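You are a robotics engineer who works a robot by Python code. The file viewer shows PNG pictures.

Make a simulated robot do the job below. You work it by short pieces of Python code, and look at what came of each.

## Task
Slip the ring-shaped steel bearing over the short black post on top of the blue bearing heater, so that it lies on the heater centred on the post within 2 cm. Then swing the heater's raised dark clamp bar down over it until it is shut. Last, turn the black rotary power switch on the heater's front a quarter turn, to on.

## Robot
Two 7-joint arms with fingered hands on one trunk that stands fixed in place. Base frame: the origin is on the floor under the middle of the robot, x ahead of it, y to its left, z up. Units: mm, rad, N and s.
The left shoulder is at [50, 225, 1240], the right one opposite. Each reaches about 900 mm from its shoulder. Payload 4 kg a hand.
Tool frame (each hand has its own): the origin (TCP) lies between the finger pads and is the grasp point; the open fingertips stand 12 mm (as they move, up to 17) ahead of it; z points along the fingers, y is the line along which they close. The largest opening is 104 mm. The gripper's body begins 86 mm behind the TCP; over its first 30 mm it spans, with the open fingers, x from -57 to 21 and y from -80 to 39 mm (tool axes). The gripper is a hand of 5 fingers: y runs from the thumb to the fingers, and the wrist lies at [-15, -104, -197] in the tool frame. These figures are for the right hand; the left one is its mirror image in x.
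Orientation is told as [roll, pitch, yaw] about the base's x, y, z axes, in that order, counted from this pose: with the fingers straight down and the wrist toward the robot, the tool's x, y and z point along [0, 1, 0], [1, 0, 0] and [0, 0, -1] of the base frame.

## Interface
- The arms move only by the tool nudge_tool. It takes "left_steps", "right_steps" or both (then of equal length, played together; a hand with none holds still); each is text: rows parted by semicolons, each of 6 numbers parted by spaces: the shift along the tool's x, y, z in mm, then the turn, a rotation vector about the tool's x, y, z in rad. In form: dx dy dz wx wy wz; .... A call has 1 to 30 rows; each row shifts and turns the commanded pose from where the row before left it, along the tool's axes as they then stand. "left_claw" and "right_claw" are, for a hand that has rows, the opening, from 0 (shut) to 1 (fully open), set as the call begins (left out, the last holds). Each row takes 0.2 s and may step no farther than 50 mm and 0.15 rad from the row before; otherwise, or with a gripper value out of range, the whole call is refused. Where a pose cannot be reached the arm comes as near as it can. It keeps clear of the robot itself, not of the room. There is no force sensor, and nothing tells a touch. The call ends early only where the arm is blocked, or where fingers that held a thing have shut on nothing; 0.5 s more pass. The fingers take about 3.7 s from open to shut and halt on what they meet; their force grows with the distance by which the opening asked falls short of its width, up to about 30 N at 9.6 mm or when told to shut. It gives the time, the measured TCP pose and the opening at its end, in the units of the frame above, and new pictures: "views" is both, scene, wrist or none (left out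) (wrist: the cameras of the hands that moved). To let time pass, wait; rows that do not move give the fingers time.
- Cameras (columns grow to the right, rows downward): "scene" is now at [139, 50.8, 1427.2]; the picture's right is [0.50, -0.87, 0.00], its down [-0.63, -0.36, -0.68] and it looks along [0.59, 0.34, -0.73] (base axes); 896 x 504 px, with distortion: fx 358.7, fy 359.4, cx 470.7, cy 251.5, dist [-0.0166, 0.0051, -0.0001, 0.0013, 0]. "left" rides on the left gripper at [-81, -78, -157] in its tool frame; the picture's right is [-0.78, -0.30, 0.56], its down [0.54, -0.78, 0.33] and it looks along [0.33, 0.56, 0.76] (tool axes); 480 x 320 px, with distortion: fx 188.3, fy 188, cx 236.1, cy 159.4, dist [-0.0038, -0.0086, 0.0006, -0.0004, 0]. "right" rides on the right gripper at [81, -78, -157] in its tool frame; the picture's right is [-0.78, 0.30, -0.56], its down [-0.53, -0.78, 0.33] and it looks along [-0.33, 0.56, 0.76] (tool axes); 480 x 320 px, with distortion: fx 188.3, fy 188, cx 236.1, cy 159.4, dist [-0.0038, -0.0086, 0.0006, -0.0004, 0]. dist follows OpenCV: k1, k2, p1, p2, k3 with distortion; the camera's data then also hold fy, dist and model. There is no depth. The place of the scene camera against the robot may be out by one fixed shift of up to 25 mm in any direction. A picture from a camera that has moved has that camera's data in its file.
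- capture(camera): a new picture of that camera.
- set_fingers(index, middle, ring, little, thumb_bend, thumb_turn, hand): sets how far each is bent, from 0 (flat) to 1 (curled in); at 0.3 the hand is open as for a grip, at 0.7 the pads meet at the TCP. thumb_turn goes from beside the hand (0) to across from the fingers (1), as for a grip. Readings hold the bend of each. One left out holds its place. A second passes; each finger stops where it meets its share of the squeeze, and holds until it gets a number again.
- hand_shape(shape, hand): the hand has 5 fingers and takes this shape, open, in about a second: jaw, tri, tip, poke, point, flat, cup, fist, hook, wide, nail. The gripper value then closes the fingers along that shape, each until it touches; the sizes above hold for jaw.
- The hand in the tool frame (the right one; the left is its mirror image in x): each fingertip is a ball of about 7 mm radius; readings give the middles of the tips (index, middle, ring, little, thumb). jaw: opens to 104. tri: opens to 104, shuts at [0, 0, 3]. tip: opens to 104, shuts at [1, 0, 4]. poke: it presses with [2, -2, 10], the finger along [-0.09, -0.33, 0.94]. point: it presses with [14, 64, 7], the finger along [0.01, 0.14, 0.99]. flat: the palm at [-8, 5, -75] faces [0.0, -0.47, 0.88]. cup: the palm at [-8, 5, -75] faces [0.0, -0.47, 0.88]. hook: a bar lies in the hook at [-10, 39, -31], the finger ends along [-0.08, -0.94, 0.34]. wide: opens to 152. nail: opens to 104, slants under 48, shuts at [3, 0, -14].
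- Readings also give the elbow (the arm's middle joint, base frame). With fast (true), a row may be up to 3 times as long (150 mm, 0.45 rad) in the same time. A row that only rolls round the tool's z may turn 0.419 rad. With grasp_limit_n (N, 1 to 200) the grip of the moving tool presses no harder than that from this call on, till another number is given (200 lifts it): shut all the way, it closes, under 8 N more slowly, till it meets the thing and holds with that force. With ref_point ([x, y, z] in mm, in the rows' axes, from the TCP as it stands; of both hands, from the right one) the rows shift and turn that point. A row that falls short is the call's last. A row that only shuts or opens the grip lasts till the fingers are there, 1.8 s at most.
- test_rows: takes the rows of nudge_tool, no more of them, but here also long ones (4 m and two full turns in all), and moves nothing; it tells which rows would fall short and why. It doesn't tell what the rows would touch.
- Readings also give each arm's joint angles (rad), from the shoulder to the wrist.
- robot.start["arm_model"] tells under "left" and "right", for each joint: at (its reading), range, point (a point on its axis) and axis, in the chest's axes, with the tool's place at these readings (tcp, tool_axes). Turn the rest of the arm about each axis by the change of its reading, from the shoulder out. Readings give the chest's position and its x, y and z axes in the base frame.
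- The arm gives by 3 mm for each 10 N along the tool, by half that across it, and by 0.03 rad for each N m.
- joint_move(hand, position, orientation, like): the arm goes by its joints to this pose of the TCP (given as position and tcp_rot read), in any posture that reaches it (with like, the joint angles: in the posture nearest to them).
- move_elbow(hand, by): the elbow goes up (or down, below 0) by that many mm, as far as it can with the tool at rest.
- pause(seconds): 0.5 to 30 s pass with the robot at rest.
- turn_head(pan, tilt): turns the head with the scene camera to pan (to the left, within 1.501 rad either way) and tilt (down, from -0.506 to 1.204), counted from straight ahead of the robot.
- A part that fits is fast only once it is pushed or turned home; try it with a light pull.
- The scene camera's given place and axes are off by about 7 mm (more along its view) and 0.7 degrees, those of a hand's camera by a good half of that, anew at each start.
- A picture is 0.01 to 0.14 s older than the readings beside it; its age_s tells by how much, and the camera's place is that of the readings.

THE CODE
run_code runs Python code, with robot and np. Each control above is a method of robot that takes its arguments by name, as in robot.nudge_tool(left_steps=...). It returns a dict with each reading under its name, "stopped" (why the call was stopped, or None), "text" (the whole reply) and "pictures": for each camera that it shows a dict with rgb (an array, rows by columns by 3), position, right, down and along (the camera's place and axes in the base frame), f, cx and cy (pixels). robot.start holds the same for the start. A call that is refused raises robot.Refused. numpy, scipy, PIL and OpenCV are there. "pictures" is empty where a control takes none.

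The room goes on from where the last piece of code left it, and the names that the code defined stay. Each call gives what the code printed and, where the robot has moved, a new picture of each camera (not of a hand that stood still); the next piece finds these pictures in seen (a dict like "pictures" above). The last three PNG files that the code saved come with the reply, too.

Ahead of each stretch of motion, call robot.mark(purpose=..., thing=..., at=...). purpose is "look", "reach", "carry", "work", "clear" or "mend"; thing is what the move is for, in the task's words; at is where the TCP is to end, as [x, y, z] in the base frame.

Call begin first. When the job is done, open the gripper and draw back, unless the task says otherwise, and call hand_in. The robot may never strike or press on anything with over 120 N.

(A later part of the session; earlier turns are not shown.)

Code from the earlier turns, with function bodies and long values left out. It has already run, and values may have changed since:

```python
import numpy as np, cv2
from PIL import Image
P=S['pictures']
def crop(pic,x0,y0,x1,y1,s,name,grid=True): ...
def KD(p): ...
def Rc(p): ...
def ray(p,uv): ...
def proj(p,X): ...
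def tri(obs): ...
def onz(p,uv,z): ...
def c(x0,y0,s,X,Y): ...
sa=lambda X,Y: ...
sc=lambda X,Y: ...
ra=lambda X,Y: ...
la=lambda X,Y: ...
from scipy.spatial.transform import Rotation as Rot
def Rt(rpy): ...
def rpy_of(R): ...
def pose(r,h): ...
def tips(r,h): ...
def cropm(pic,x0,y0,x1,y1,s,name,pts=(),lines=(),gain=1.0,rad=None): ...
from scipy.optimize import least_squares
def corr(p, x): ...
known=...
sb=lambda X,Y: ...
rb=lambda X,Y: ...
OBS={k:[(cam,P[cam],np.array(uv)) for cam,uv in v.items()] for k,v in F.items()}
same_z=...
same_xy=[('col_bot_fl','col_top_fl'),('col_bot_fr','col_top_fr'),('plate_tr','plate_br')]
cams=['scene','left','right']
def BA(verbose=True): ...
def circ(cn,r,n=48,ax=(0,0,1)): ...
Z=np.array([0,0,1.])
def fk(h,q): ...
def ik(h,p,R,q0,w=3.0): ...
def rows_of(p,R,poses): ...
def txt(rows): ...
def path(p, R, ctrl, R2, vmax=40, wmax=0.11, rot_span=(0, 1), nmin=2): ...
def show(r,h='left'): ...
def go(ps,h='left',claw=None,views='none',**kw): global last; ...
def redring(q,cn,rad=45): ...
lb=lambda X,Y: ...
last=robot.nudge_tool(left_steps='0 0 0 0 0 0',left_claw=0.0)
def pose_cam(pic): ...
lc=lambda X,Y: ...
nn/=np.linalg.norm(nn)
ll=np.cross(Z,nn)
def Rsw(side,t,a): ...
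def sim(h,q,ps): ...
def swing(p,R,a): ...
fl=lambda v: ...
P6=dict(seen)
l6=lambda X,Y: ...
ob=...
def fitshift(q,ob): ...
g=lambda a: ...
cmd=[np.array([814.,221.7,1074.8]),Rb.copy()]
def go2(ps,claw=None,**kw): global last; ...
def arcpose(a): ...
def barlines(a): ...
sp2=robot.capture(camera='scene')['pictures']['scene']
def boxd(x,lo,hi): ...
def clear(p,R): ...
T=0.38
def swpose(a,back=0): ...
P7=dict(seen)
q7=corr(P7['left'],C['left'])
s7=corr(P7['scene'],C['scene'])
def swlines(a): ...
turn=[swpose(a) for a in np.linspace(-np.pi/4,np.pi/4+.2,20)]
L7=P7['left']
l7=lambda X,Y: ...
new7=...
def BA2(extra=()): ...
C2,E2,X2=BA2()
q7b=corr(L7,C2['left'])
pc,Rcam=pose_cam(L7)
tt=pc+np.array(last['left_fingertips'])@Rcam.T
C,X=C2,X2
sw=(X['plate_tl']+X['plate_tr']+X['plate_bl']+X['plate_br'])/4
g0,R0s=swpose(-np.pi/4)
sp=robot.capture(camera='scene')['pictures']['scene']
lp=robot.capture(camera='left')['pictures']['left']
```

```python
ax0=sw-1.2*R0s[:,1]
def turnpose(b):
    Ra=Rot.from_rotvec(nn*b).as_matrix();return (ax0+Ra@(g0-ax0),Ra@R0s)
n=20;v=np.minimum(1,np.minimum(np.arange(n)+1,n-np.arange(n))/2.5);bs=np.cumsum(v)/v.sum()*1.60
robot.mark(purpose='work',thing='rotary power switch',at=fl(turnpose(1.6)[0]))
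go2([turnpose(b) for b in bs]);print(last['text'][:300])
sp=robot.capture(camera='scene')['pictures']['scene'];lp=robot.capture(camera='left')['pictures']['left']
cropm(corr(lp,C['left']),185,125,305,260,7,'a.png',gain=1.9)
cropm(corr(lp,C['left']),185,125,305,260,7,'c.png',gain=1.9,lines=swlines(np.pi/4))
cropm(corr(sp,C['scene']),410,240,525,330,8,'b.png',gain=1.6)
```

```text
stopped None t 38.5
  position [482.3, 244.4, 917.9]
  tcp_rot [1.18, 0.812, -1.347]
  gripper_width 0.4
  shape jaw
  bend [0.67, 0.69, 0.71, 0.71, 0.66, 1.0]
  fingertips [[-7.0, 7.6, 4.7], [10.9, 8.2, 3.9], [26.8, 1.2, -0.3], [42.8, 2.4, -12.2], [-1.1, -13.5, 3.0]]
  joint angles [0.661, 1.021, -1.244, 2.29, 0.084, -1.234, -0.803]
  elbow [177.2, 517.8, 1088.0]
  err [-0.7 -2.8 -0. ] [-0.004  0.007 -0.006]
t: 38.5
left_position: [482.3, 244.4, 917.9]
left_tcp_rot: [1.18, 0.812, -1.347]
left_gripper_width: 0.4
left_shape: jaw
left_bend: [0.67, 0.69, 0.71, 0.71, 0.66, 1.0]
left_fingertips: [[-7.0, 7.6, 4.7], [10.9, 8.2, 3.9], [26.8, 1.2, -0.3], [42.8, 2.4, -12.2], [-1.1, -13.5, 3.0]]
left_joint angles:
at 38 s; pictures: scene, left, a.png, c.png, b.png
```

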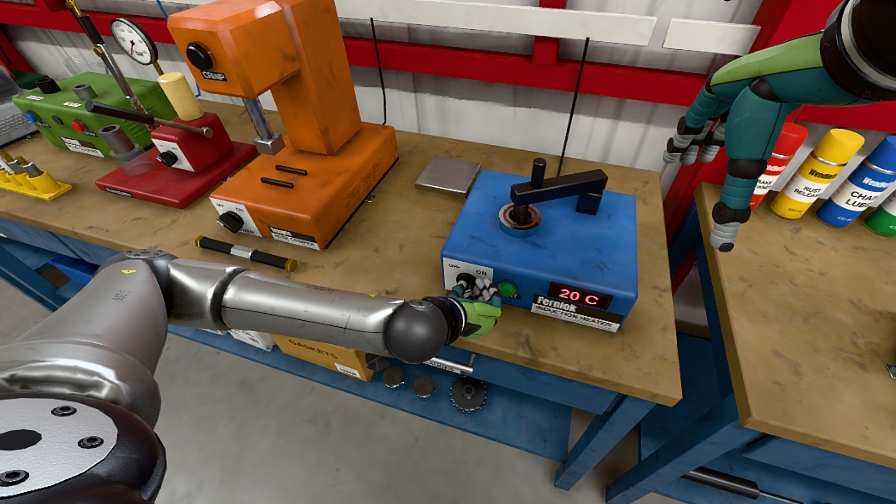

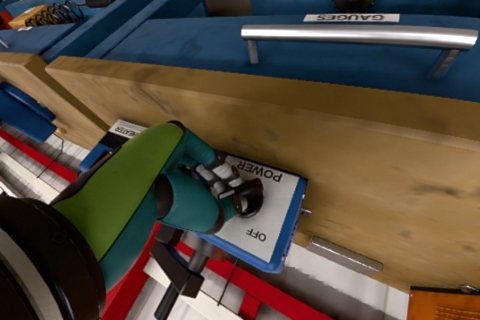

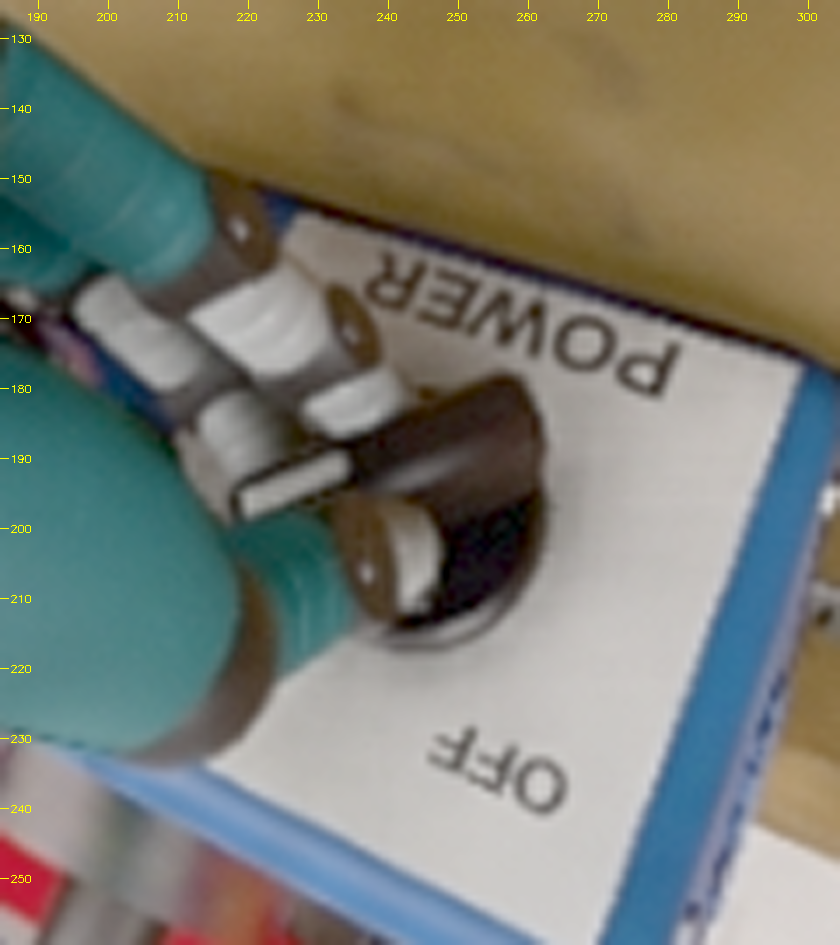

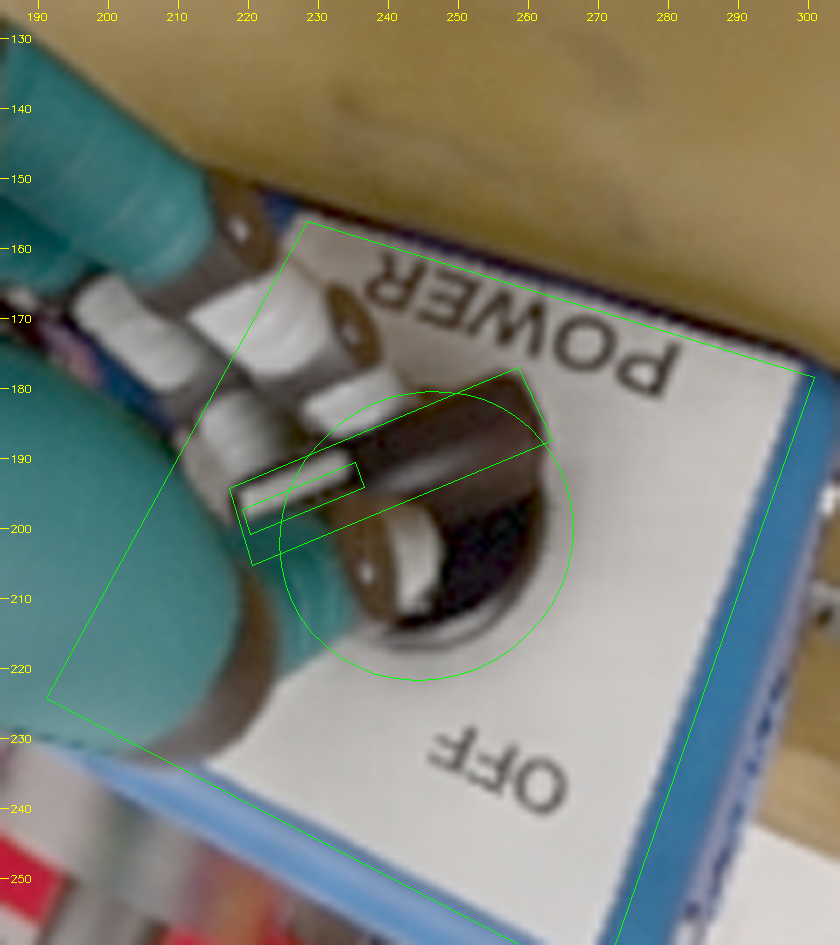

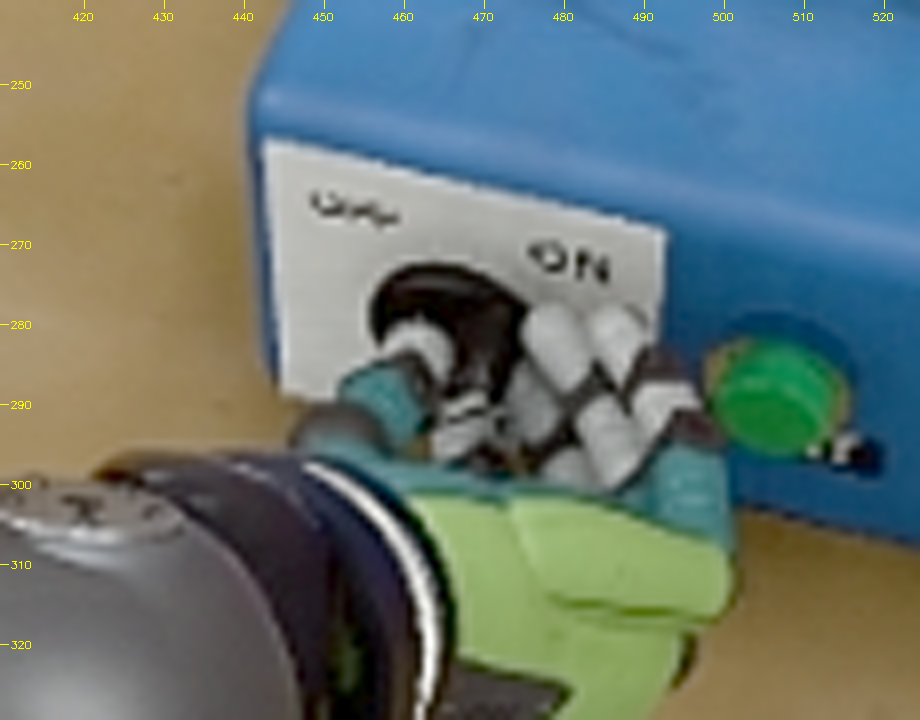

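```python
p,R=cmd[0].copy(),cmd[1].copy()
out=[(p-R[:,2]*d,R) for d in (0,8,24,42)]
pe=out[-1][0]-45*nn+75*ll+45*Z
ps=path(out[-1][0],R,[out[-1][0]-30*nn+15*Z+15*ll,pe],Rsw(-1,T,0.3),vmax=22)
t=robot.test_rows(left_steps=txt(rows_of(p,R,out[1:]+ps)))['text'];print(t)
if t.startswith('every row'):
    robot.mark(purpose='clear',thing='rotary power switch',at=fl(pe))
    go2(out,claw=0.27)
    go2(ps,claw=1.0)
    sp=robot.capture(camera='scene')['pictures']['scene']
    cropm(corr(sp,C['scene']),420,140,660,350,4,'a.png',gain=1.5)
    d=np.abs(cv2.GaussianBlur(sp['rgb'],(5,5),0).astype(int)-cv2.GaussianBlur(P['scene']['rgb'],(5,5),0)).max(2)
    Image.fromarray(np.clip(d*4,0,255).astype(np.uint8)).save('b.png')
    print(redring(corr(sp,C['scene']),np.r_[X['post_top'][:2],X['col_bot_fl'][2]+21],40),X['post_top'])
```

```text
left hand would fall short: row 7, 8, 9, 10 (row 7: joint 4 at its end (1 is at the shoulder); short by 21.0 mm and 0.087 rad; no clear posture reaches the last pose from here; it does with the tool turned by [0.052, -0.244, -0.07] rad about the base axes)
left fingertips at the last pose, as now bent (base frame): [[390.0, 284.0, 964.0], [397.0, 280.0, 981.0], [399.0, 283.0, 998.0], [395.0, 274.0, 1016.0], [386.0, 302.0, 977.0]]
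at 38 s; pictures: scene
```

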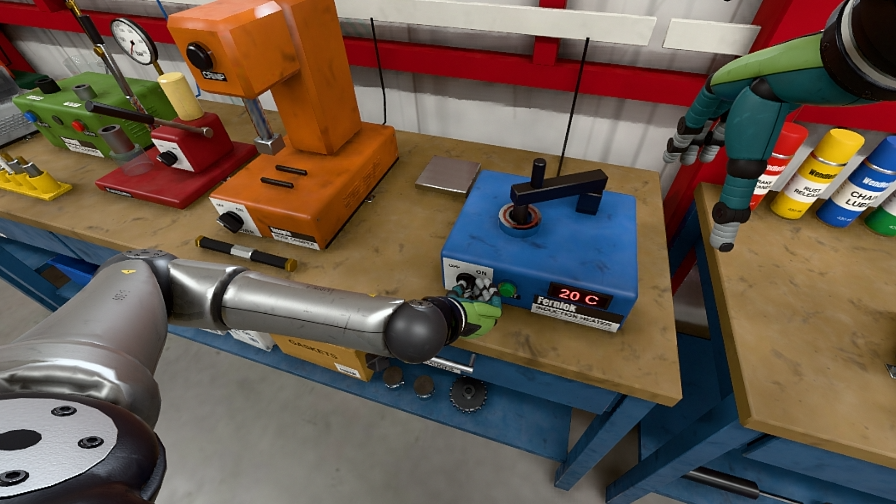

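```python
pe=out[-1][0]-35*nn+150*ll+30*Z
ps=path(out[-1][0],R,[out[-1][0]-22*nn+5*Z+35*ll,pe],Rsw(-1,T,0.15),vmax=26)
print(pe,[round(np.linalg.norm(a_+b_@[15,-104,-197]-[50,225,1240])) for a_,b_ in ps],np.array([clear(*x) for x in ps]).T)
t=robot.test_rows(left_steps=txt(rows_of(p,R,out[1:]+ps)))['text'];print(t)
if t.startswith('every row'):
    robot.mark(purpose='clear',thing='rotary power switch',at=fl(pe))
    go2(out,claw=0.27)
    go2(ps,claw=1.0)
    sp=robot.capture(camera='scene')['pictures']['scene']
    cropm(corr(sp,C['scene']),420,140,660,350,4,'a.png',gain=1.5)
    d=np.abs(cv2.GaussianBlur(sp['rgb'],(5,5),0).astype(int)-cv2.GaussianBlur(P['scene']['rgb'],(5,5),0)).max(2)
    Image.fromarray(np.clip(d*4,0,255).astype(np.uint8)).save('b.png')
    print(redring(corr(sp,C['scene']),np.r_[X['post_top'][:2],X['col_bot_fl'][2]+21],40),X['post_top'])
```

```text
[378.441 364.61  958.612] [278, 266, 257, 256, 261, 272, 284, 291] [[40. 45. 51. 58. 65. 73. 80. 83.]
 [48. 55. 62. 67. 71. 77. 87. 93.]]
every row is in reach
left fingertips at the last pose, as now bent (base frame): [[383.0, 358.0, 951.0], [389.0, 357.0, 968.0], [390.0, 361.0, 985.0], [386.0, 355.0, 1004.0], [379.0, 377.0, 960.0]]
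stopped None t 40.5
  position [449.4, 227.0, 927.8]
  tcp_rot [1.187, 0.814, -1.339]
  gripper_width 29.2
  shape jaw
  bend [0.59, 0.59, 0.59, 0.59, 0.59, 1.0]
  fingertips [[-5.9, 21.9, 3.8], [11.1, 22.0, 3.3], [26.5, 22.1, 0.3], [43.3, 24.1, -11.4], [-1.2, -22.5, 2.3]]
  joint angles [0.623, 0.997, -1.262, 2.391, 0.016, -1.356, -0.777]
  elbow [175.5, 509.7, 1072.4]
  err [ 1.7 -0.  -0.8] [-0.001  0.002 -0.003]
stopped None t 42.6
  position [380.6, 361.8, 960.2]
  tcp_rot [1.192, 0.158, -1.334]
  gripper_width 98.1
  shape jaw
  bend [0.31, 0.3, 0.3, 0.3, 0.33, 0.98]
  fingertips [[-5.9, 57.5, 3.0], [11.5, 59.1, 4.5], [27.9, 60.4, 0.2], [43.2, 57.5, -18.6], [-0.5, -59.4, 1.7]]
  joint angles [0.471, 1.817, -1.412, 2.388, -1.26, -0.525, 0.995]
  elbow [22.3, 569.7, 1301.6]
  err [ 2.2 -2.8  1.6] [ 0.008  0.001 -0.001]
(array([519.924, 215.229]), array([628.747, 216.176,  29.293])) [ 634.813  219.744 1020.821]
at 43 s; pictures: scene, left, a.png, b.png
```

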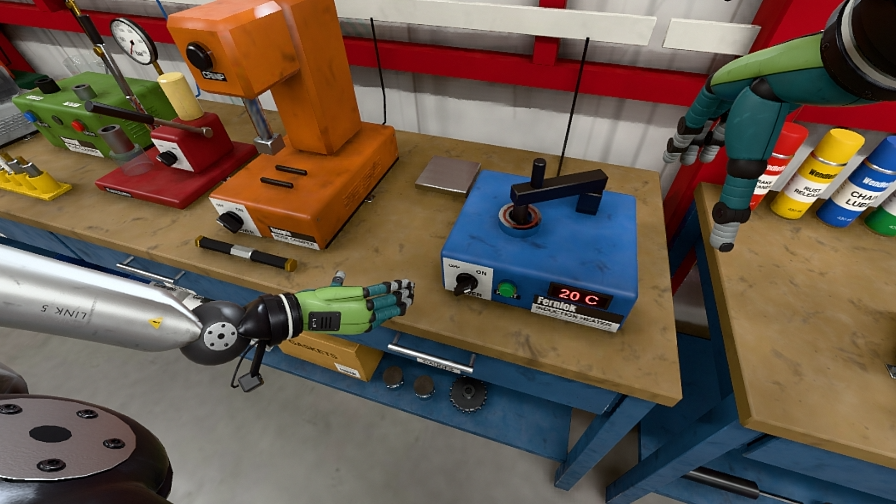

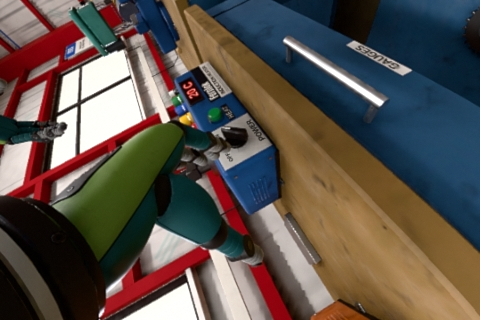

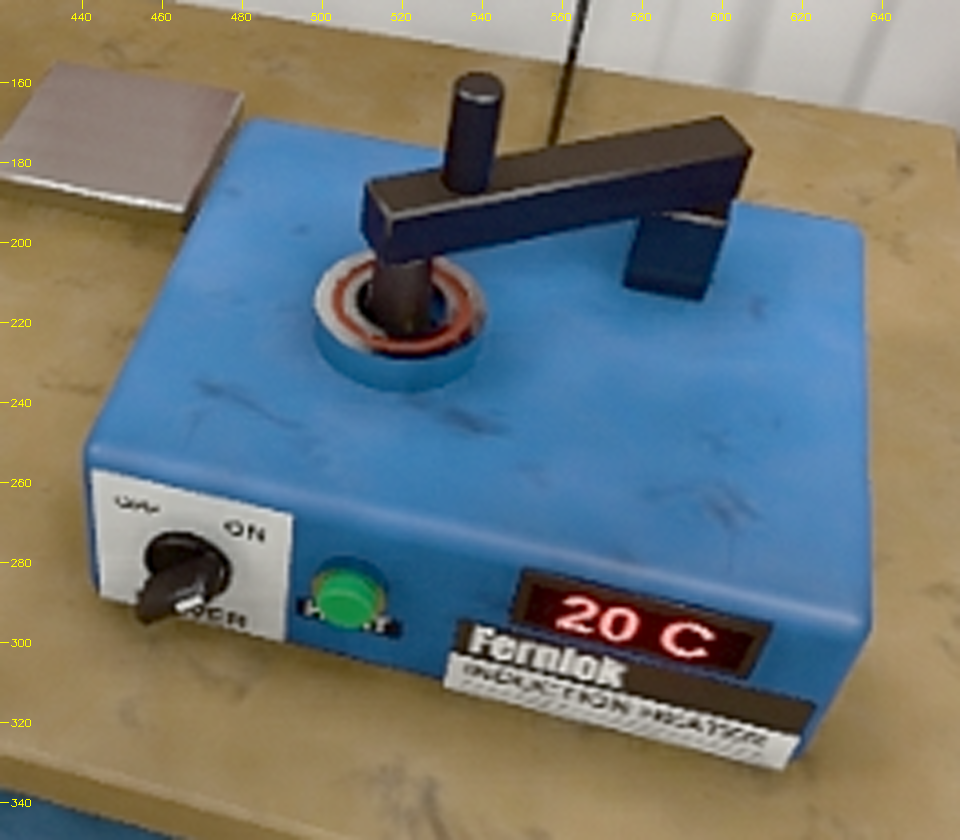

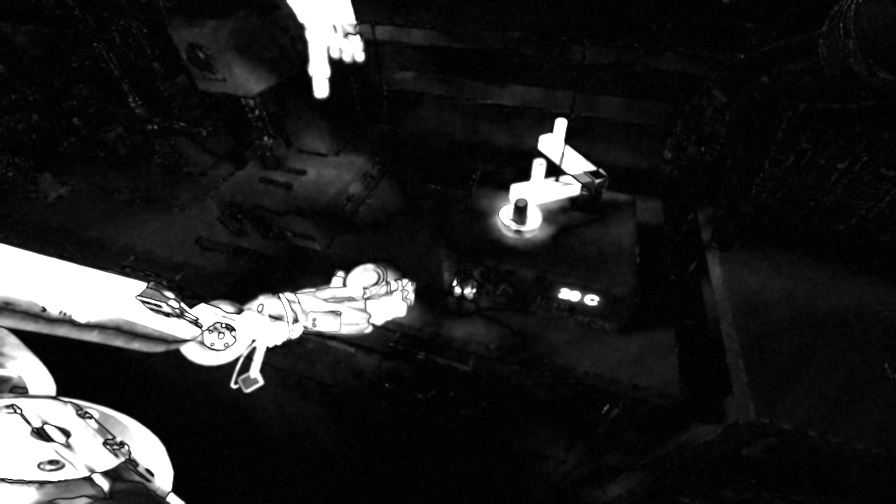

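```python
def edge(pic,x,y0,y1):
    b=pic['rgb'][y0:y1,x-1:x+2,2].astype(float).mean(1);g=np.maximum(np.diff(b),0)**2;return y0+.5+(g*np.arange(len(g))).sum()/g.sum()
for nm,pic in (('pressed',sp2),('final',sp)): print(nm,[round(edge(pic,x,193,208),2) for x in (540,550,560)])
cropm(corr(sp,C['scene']),485,150,620,245,7,'a.png',lines=[circ(X['post_top'],12.5),circ(X['post_top']+29*Z,12.5)],gain=1.7)
```

```text
pressed [np.float64(201.82), np.float64(199.75), np.float64(198.11)]
final [np.float64(201.67), np.float64(199.61), np.float64(197.96)]
at 43 s; pictures: a.png
```

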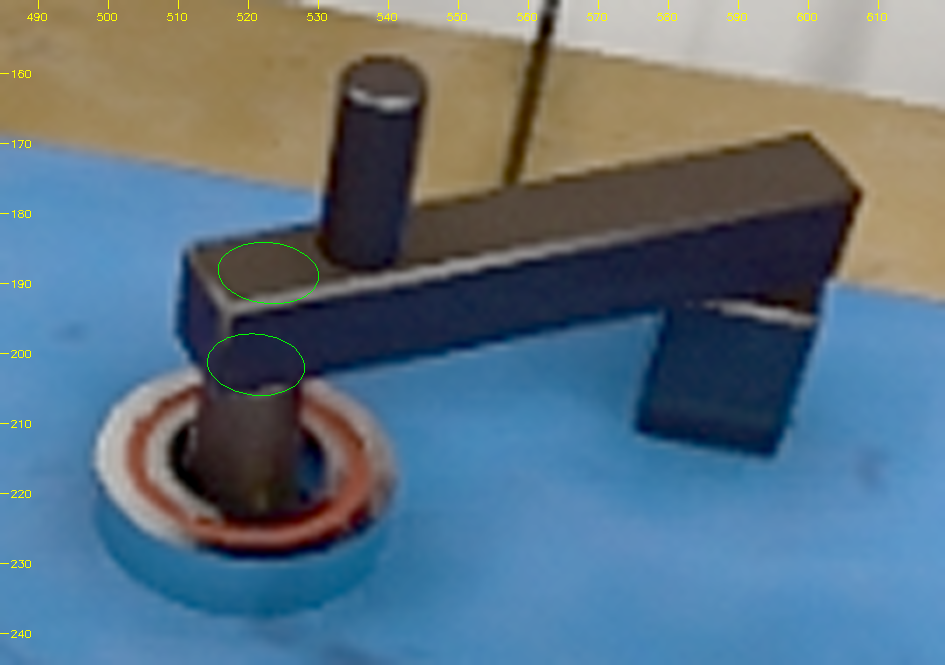

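Request:
hand_in()

```text
Handed in.
```

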